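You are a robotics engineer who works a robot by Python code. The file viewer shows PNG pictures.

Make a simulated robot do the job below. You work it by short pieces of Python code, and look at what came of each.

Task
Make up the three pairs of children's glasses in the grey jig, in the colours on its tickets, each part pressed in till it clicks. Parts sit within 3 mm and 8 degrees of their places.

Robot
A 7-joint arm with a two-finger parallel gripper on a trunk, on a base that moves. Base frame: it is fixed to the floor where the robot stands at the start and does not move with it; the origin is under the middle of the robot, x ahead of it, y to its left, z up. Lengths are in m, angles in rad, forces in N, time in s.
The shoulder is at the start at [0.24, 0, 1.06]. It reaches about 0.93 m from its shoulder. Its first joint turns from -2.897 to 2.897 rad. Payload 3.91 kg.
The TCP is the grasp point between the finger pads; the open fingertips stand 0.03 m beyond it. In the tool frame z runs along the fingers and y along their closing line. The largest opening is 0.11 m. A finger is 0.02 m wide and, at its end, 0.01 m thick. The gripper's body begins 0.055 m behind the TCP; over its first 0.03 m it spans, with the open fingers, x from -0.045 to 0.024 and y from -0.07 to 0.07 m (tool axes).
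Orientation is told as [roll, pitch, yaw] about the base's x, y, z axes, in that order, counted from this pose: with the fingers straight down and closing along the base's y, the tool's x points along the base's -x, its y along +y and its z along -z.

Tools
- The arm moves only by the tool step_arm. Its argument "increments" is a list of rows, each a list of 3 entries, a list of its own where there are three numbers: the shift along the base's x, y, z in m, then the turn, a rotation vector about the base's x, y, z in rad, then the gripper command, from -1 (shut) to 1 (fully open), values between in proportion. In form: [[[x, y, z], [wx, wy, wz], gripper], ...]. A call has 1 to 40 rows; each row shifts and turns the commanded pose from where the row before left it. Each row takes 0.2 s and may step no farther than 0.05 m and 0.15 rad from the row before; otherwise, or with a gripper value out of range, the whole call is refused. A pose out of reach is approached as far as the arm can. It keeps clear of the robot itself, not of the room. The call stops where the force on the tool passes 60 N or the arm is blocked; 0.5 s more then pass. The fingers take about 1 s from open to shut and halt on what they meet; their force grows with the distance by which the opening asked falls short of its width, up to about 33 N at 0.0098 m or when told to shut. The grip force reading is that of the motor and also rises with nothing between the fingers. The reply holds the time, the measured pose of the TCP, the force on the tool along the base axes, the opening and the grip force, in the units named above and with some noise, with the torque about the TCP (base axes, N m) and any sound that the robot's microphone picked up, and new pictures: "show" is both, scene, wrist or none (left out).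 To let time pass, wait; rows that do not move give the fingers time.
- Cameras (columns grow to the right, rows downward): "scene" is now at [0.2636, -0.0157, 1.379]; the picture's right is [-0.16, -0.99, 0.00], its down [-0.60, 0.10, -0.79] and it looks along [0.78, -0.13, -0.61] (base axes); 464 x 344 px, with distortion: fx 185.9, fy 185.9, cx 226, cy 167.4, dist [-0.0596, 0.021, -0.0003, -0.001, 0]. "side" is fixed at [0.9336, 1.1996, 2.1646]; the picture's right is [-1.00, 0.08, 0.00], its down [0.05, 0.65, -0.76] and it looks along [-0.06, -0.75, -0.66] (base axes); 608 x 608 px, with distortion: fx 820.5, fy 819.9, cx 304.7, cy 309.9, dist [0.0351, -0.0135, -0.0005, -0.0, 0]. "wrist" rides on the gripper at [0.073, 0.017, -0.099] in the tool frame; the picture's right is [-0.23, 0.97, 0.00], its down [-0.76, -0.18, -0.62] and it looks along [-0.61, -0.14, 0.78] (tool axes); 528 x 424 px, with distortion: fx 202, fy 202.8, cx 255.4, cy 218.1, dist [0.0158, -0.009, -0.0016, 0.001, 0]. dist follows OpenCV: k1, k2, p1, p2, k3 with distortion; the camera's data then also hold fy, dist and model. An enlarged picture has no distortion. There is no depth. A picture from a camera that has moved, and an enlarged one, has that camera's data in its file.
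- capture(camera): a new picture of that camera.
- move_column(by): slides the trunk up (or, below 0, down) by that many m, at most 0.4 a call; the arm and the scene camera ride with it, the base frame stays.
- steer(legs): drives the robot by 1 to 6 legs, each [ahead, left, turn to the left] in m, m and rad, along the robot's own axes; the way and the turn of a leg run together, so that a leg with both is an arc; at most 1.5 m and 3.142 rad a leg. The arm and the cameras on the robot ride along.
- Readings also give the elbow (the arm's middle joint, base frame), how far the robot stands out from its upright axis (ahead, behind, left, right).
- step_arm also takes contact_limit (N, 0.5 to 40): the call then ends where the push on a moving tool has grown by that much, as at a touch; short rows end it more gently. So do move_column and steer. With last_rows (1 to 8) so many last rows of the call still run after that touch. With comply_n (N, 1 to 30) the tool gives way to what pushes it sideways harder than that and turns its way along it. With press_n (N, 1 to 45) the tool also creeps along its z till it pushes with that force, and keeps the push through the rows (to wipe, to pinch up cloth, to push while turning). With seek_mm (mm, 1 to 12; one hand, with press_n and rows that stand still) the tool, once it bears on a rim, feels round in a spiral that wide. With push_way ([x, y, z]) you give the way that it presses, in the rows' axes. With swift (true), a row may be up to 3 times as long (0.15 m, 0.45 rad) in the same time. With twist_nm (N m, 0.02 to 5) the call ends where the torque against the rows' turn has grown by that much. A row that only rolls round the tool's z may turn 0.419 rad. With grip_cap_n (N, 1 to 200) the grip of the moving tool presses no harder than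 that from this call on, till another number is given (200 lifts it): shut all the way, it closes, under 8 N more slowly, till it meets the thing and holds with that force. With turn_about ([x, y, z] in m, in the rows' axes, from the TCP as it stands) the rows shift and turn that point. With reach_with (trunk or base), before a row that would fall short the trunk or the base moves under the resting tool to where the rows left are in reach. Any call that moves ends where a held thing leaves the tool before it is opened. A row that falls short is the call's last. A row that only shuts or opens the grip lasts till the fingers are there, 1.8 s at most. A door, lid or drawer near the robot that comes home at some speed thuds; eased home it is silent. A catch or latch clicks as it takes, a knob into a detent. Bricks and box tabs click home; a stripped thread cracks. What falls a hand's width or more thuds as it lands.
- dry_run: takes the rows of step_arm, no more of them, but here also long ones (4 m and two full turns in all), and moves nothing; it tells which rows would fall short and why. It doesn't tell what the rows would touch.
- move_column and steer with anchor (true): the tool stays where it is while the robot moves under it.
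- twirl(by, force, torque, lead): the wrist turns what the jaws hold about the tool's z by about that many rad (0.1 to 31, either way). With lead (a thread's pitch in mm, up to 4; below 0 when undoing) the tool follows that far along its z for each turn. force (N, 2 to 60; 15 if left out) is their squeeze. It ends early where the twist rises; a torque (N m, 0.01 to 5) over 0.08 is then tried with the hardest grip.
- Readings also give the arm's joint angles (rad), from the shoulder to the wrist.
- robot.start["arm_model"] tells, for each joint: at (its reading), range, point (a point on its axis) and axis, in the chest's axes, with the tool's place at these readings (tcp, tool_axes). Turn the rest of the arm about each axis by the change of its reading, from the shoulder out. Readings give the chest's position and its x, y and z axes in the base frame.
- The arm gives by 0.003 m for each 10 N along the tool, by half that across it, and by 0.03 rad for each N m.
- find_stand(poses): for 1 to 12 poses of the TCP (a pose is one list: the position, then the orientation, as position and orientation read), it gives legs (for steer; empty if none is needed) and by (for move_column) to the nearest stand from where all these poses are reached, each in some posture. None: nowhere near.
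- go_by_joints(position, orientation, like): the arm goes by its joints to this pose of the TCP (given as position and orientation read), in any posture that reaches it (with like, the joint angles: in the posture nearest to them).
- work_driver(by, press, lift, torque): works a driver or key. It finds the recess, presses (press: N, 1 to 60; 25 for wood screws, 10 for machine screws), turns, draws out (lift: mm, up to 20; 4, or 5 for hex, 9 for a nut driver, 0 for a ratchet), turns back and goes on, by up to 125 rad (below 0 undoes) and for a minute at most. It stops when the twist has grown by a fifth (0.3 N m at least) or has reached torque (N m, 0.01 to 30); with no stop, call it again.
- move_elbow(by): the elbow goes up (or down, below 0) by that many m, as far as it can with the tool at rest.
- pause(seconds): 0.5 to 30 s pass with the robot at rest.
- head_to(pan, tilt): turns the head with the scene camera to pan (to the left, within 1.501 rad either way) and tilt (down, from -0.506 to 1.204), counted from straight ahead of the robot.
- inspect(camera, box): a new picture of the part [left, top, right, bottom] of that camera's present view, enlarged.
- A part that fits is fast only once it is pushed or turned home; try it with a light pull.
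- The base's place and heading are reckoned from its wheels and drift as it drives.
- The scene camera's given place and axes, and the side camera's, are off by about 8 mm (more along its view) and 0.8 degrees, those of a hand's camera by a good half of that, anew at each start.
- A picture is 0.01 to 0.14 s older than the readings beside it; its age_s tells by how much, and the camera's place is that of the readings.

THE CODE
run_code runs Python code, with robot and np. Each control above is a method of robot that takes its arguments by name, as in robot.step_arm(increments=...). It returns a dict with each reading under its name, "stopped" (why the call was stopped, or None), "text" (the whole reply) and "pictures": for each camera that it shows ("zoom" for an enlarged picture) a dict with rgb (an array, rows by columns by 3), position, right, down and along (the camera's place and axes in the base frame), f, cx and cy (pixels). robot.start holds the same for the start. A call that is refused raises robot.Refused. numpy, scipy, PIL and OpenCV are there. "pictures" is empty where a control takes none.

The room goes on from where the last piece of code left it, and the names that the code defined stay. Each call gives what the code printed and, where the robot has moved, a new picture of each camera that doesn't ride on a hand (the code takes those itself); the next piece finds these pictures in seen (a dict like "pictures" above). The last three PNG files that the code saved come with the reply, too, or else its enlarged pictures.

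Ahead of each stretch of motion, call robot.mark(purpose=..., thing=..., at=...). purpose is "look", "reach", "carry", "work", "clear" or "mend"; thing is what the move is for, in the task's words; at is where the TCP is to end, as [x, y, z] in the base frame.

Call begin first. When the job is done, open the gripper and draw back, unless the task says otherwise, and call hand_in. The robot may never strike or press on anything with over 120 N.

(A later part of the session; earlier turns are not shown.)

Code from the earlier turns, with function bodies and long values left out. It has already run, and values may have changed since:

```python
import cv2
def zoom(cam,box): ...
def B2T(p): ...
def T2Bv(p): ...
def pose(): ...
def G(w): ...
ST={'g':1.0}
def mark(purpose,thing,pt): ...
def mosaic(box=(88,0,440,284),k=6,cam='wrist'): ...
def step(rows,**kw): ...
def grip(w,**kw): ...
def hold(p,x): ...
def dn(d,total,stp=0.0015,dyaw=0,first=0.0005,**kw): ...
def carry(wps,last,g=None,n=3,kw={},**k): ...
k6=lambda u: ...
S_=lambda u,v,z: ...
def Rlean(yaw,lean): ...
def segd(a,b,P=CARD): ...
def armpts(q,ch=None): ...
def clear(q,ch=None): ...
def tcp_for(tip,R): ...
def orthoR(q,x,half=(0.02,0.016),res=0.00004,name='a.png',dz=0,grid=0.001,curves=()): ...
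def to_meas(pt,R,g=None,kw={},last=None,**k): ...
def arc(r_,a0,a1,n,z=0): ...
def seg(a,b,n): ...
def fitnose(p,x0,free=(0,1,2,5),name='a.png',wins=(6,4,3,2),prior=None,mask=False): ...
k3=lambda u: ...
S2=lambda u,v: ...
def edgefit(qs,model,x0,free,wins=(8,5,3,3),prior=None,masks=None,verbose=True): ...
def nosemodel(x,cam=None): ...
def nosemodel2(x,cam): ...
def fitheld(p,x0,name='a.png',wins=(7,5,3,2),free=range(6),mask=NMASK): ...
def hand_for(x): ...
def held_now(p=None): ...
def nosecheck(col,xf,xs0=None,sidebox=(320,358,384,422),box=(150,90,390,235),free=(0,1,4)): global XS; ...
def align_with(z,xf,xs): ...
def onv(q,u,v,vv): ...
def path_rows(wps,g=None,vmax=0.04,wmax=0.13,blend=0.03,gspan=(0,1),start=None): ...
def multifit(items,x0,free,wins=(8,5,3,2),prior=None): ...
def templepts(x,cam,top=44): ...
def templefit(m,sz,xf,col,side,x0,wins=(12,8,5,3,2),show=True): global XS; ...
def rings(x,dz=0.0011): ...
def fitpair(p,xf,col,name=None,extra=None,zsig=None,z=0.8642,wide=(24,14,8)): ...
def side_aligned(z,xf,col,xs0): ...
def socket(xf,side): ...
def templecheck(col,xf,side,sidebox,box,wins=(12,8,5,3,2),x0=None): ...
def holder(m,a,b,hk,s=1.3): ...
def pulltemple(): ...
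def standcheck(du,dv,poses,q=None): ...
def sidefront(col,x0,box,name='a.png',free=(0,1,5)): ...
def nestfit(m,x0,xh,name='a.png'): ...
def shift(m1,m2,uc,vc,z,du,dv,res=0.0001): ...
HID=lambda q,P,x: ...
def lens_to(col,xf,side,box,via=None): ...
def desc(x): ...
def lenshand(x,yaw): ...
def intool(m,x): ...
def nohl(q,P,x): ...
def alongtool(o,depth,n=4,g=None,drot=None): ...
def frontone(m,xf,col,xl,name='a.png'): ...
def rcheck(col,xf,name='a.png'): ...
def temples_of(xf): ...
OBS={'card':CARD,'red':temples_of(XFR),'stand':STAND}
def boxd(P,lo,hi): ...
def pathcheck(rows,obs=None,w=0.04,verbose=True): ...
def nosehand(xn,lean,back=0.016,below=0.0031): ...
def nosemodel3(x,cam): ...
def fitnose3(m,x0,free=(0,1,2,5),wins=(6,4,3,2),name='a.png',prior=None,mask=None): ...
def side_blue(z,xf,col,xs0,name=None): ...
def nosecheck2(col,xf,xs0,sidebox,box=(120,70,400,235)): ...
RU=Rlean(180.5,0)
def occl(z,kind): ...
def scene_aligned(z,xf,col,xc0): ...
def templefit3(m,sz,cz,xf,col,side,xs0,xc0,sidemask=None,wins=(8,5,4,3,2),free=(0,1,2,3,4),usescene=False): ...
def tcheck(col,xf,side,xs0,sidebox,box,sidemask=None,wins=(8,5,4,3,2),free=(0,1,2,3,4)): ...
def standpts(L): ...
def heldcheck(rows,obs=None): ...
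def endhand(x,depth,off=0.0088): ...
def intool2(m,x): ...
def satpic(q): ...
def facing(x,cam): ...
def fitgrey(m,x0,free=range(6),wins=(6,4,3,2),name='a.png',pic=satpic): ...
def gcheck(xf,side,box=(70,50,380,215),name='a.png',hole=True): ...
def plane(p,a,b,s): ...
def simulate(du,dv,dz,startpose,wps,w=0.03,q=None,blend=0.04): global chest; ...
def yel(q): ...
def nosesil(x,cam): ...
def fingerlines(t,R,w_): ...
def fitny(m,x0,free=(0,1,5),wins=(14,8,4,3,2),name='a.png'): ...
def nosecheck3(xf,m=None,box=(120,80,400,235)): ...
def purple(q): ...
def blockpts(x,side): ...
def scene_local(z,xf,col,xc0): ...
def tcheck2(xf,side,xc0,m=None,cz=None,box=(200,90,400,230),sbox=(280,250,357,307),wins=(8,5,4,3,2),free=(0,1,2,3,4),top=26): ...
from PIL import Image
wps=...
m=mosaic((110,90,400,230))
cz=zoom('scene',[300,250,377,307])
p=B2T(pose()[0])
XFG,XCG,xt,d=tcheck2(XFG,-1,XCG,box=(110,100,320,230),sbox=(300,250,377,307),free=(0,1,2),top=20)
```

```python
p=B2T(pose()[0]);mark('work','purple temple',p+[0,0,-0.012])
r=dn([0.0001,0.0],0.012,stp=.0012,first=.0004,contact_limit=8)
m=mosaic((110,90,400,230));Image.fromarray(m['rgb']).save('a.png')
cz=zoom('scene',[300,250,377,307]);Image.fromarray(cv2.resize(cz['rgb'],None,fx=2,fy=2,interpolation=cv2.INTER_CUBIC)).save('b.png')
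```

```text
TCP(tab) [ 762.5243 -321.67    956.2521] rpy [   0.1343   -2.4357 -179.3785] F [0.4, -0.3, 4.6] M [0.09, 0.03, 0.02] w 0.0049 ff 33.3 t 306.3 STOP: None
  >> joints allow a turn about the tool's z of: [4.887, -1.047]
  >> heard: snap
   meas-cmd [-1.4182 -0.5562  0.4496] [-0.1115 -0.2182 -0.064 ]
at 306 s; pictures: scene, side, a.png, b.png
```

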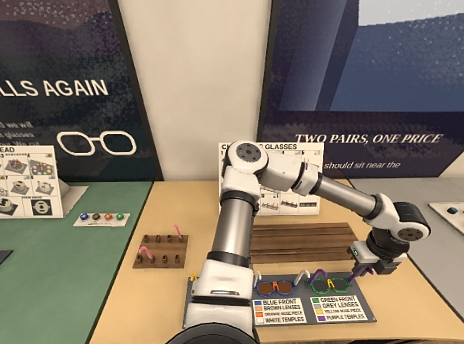

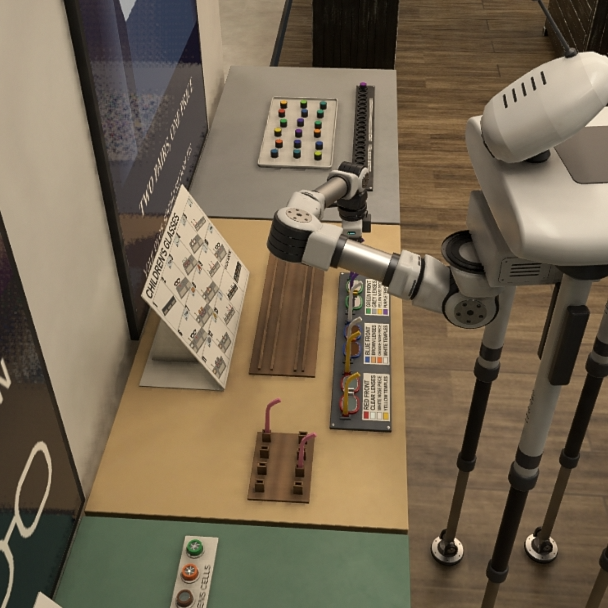

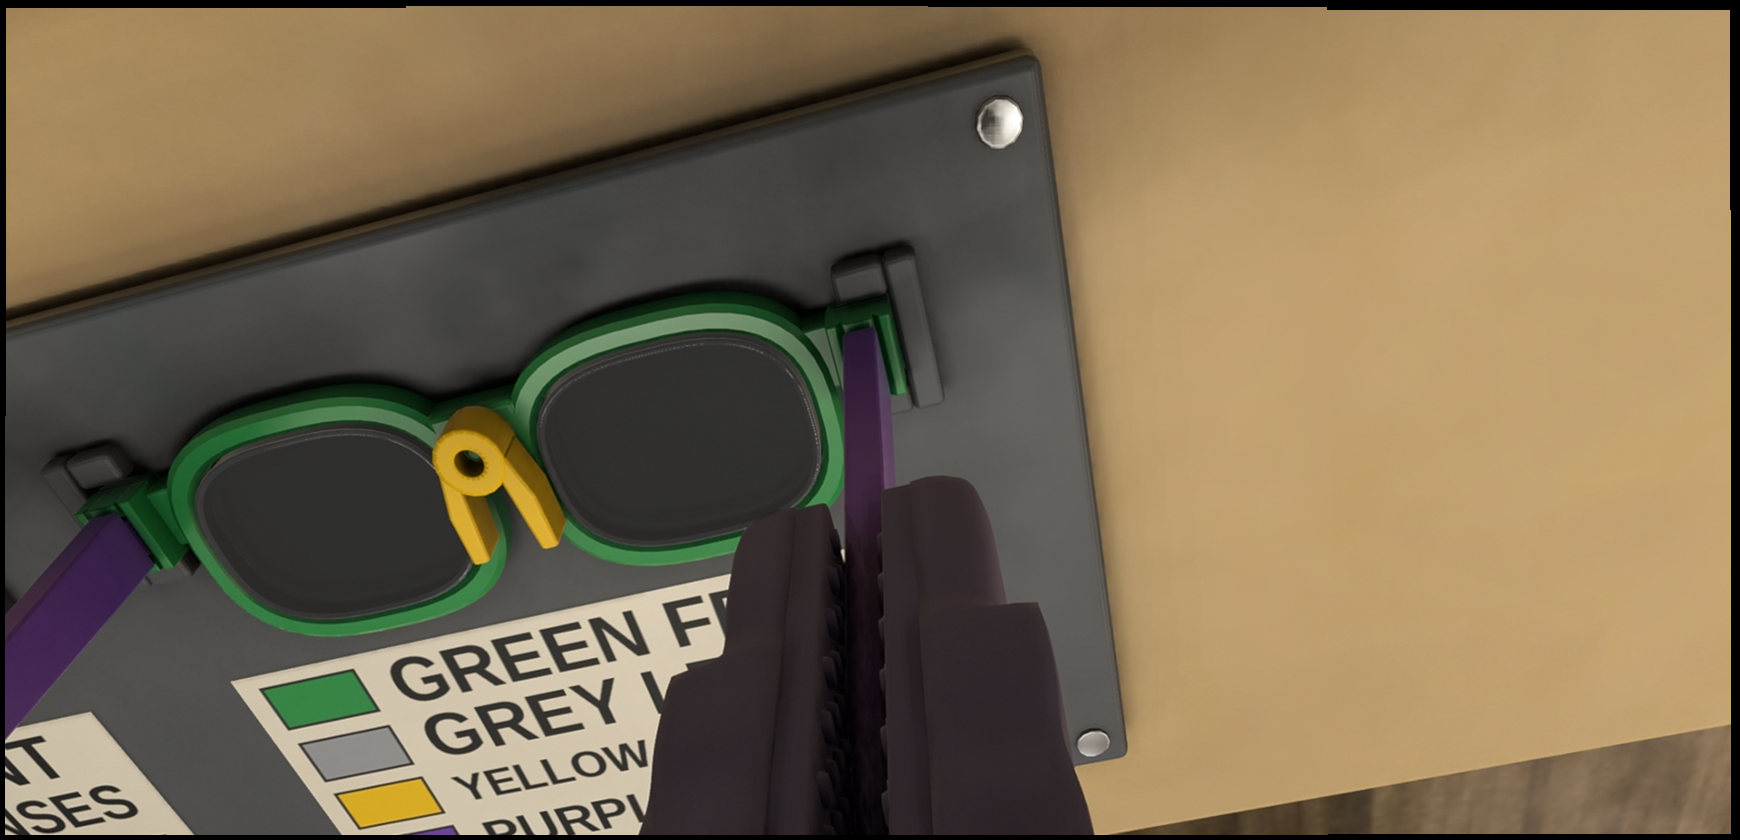

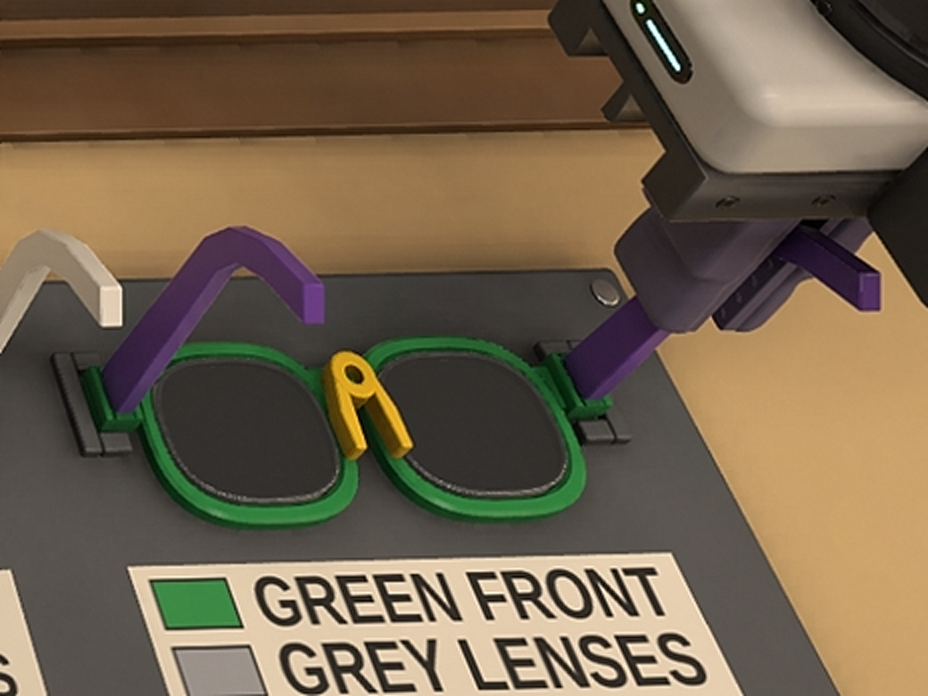

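```python
OBS['green']=temples_of(XFG)
pa=B2T(ST['cmd'][0]);Ra=ST['cmd'][1]
wps=[(pa+[0.06,0,0.014],Ra),(np.array([0.85,-0.335,1.12]),RU)]
rows=path_rows([(T2Bv(p),R) for p,R in wps],1.0,start=ST['cmd'],gspan=(0.45,1))
rows=[[a,b,(G(0.02) if g_<0 else g_)] for a,b,g_ in rows]
pathcheck(rows,w=0.02);print([round(x[2],2) for x in rows]);dr=robot.dry_run(increments=rows)['text'];print(dr[:200])
assert 'every row is in reach' in dr
mark('clear','purple temple',[0.85,-0.335,1.12])
grip(0.02)
r=step(rows)
```

```text
card {}
red {}
stand {}
blue {}
wall {}
green {'fing': (0.001, 0), 'body': (0.022, 0), 'wrist': (0.04, 0)}
rows 8 ik err 0.0 q end [ 11. 114.  87.  92.  66.  92. -96.]
[-0.64, -0.64, -0.64, 1.0, 1.0, 1.0, 1.0, 1.0]
every row is in reach
TCP(tab) [ 762.4282 -321.5937  956.365 ] rpy [   0.0883   -2.4352 -179.3868] F [0.2, -0.6, 0.0] M [-0.01, -0.03, 0.03] w 0.0206 ff 0.1 t 307.5 STOP: None
  >> mean force: [-0.34, 0.06, -0.04]
  >> joints allow a turn about the tool's z of: [4.887, -1.047]
   meas-cmd [-1.5143 -0.4798  0.5625] [-0.0656 -0.2182 -0.0743]
TCP(tab) [ 847.3419 -334.2576 1117.2725] rpy [   0.3399   -0.2911 -179.4914] F [-0.7, 0.0, 0.3] M [-0.01, -0.01, 0.02] w 0.11 ff 0.0 t 309.5 STOP: None
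  >> joints allow a turn about the tool's z of: [4.712, -1.396]
   meas-cmd [-2.6581  0.7424 -2.7275] [-0.3425  0.2881  0.0095]
at 310 s; pictures: scene, side
```

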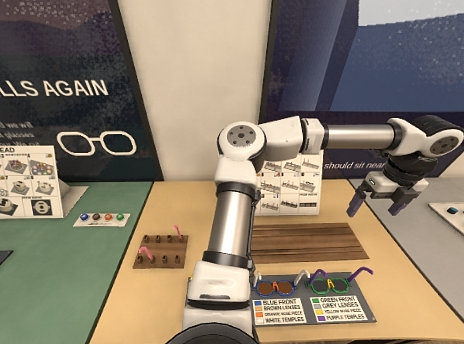

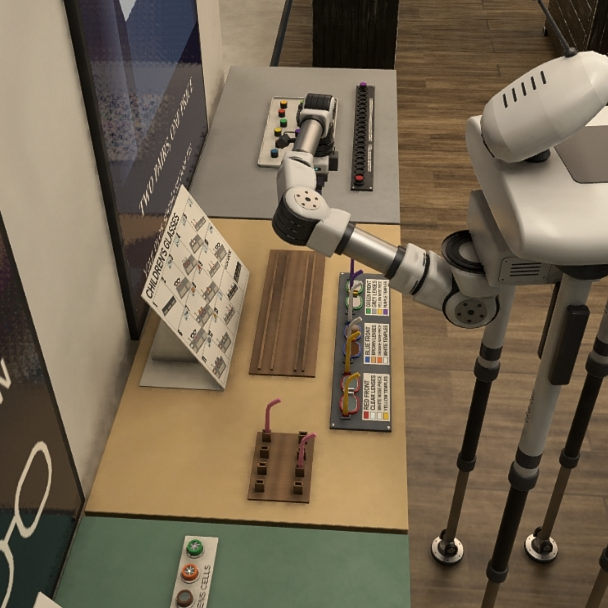

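```python
m=mosaic((0,170,330,340));im=m['rgb'];Image.fromarray(im).save('a.png')
z1=zoom('side',[315,335,415,435]);z2=zoom('side',[315,245,415,345])
Image.fromarray(np.hstack([np.rot90(z1['rgb']),np.rot90(z2['rgb'])])).save('b.png') if False else Image.fromarray(np.hstack([np.rot90(z1['rgb'],-1),np.rot90(z2['rgb'],-1)])).resize((1824,912),Image.BICUBIC).save('b.png')
a=zoom('scene',[245,262,322,326]);b=zoom('scene',[303,262,380,326])
Image.fromarray(np.hstack([a['rgb'],b['rgb']])).resize((1800,int(1800*a['rgb'].shape[0]/(2*a['rgb'].shape[1]))),Image.BICUBIC).save('c.png')
```

```text
at 310 s; pictures: a.png, b.png, c.png
```

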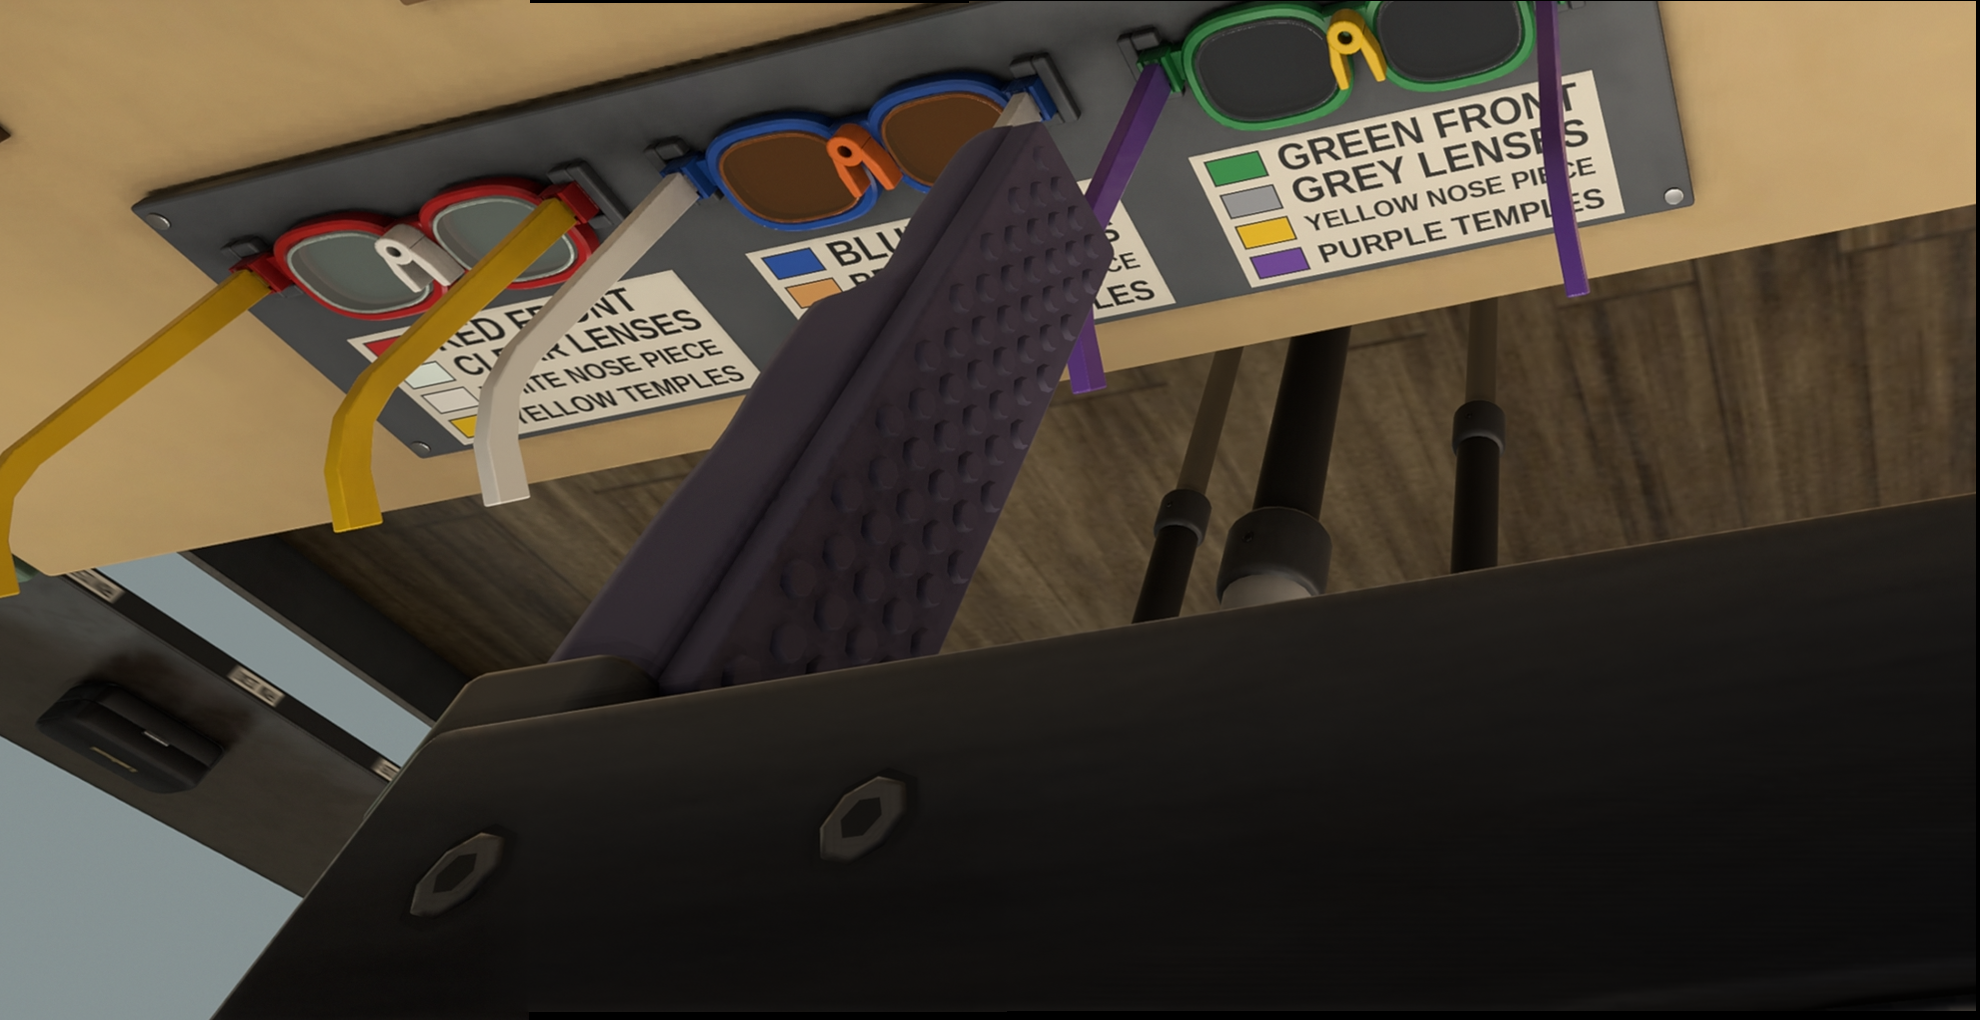

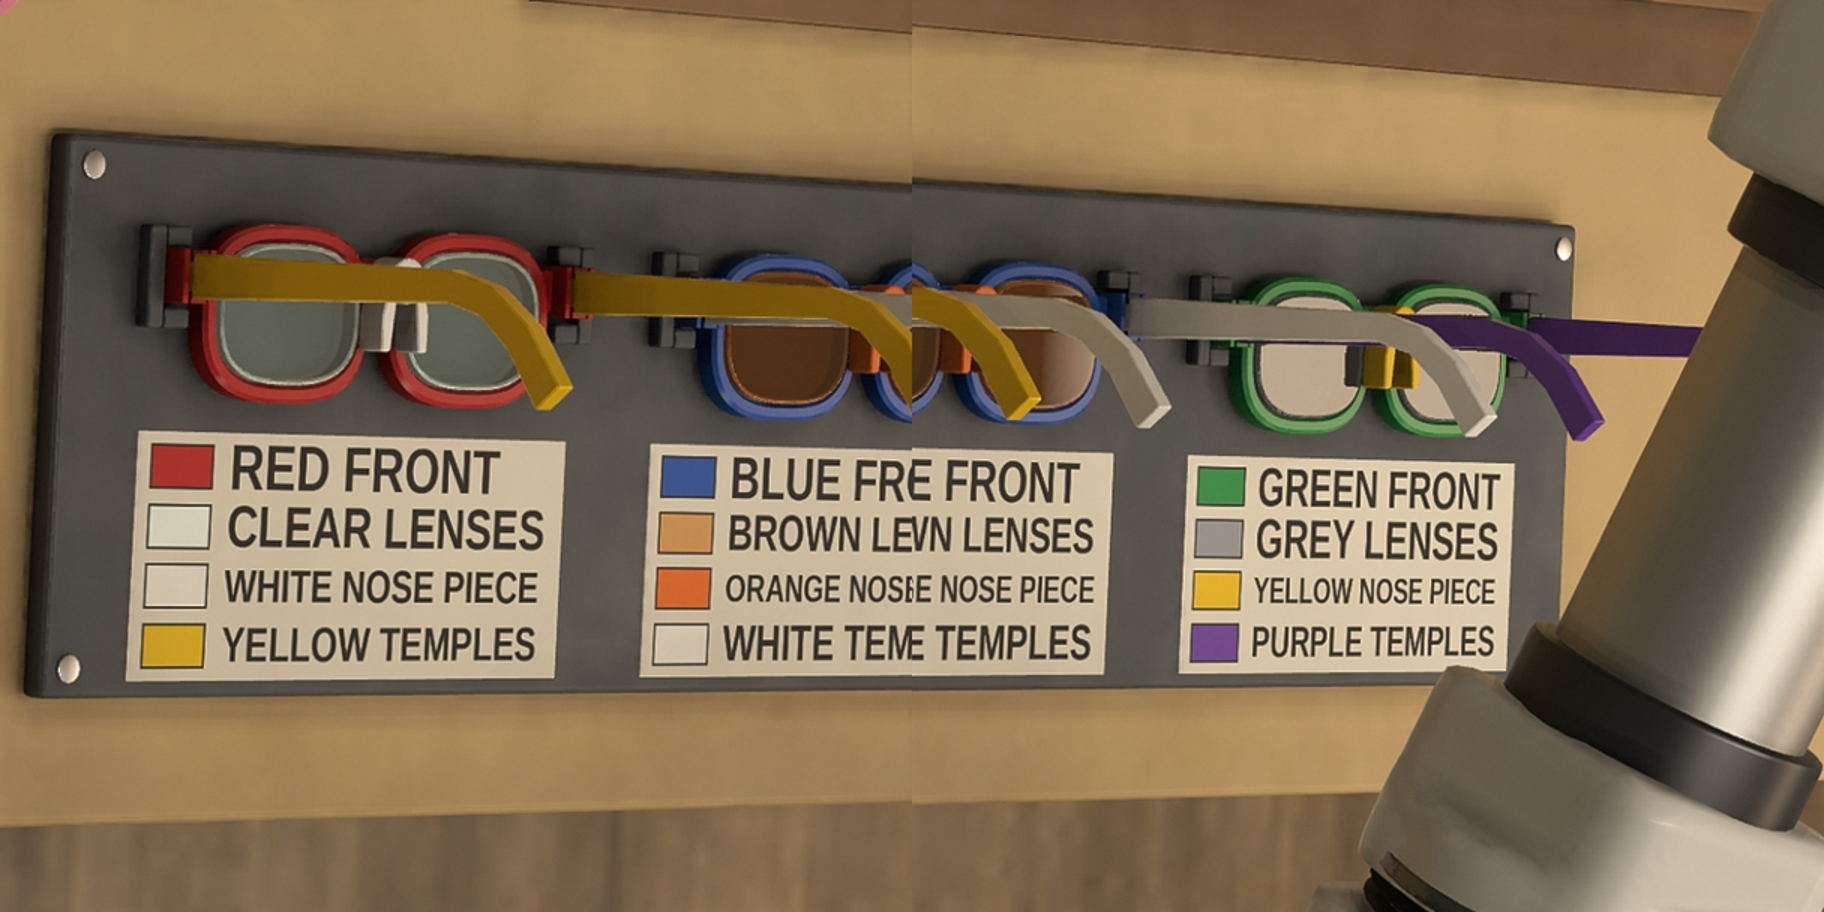

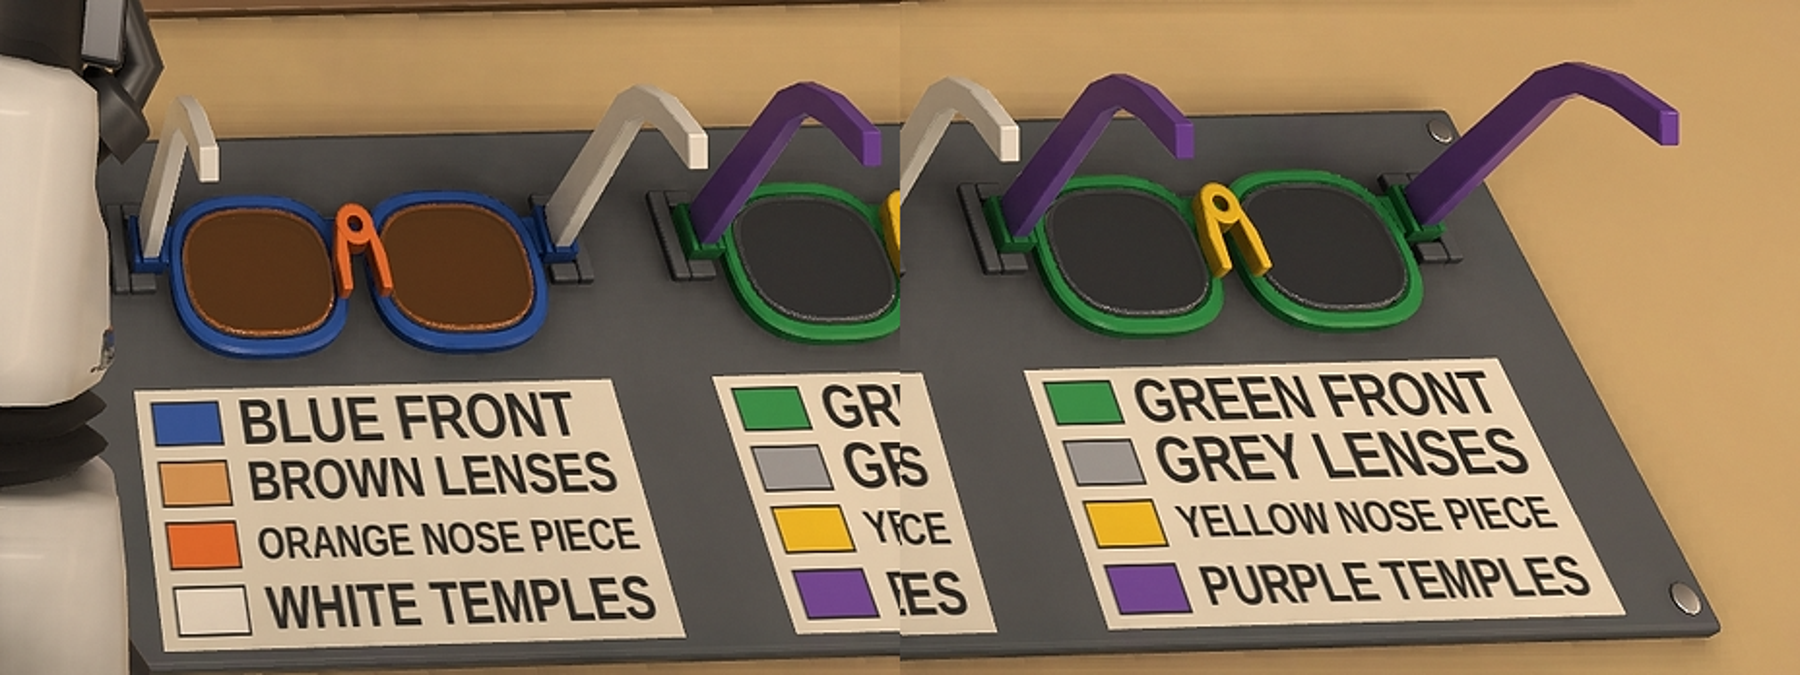

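Request:
hand_in()

```text
Handed in.
```

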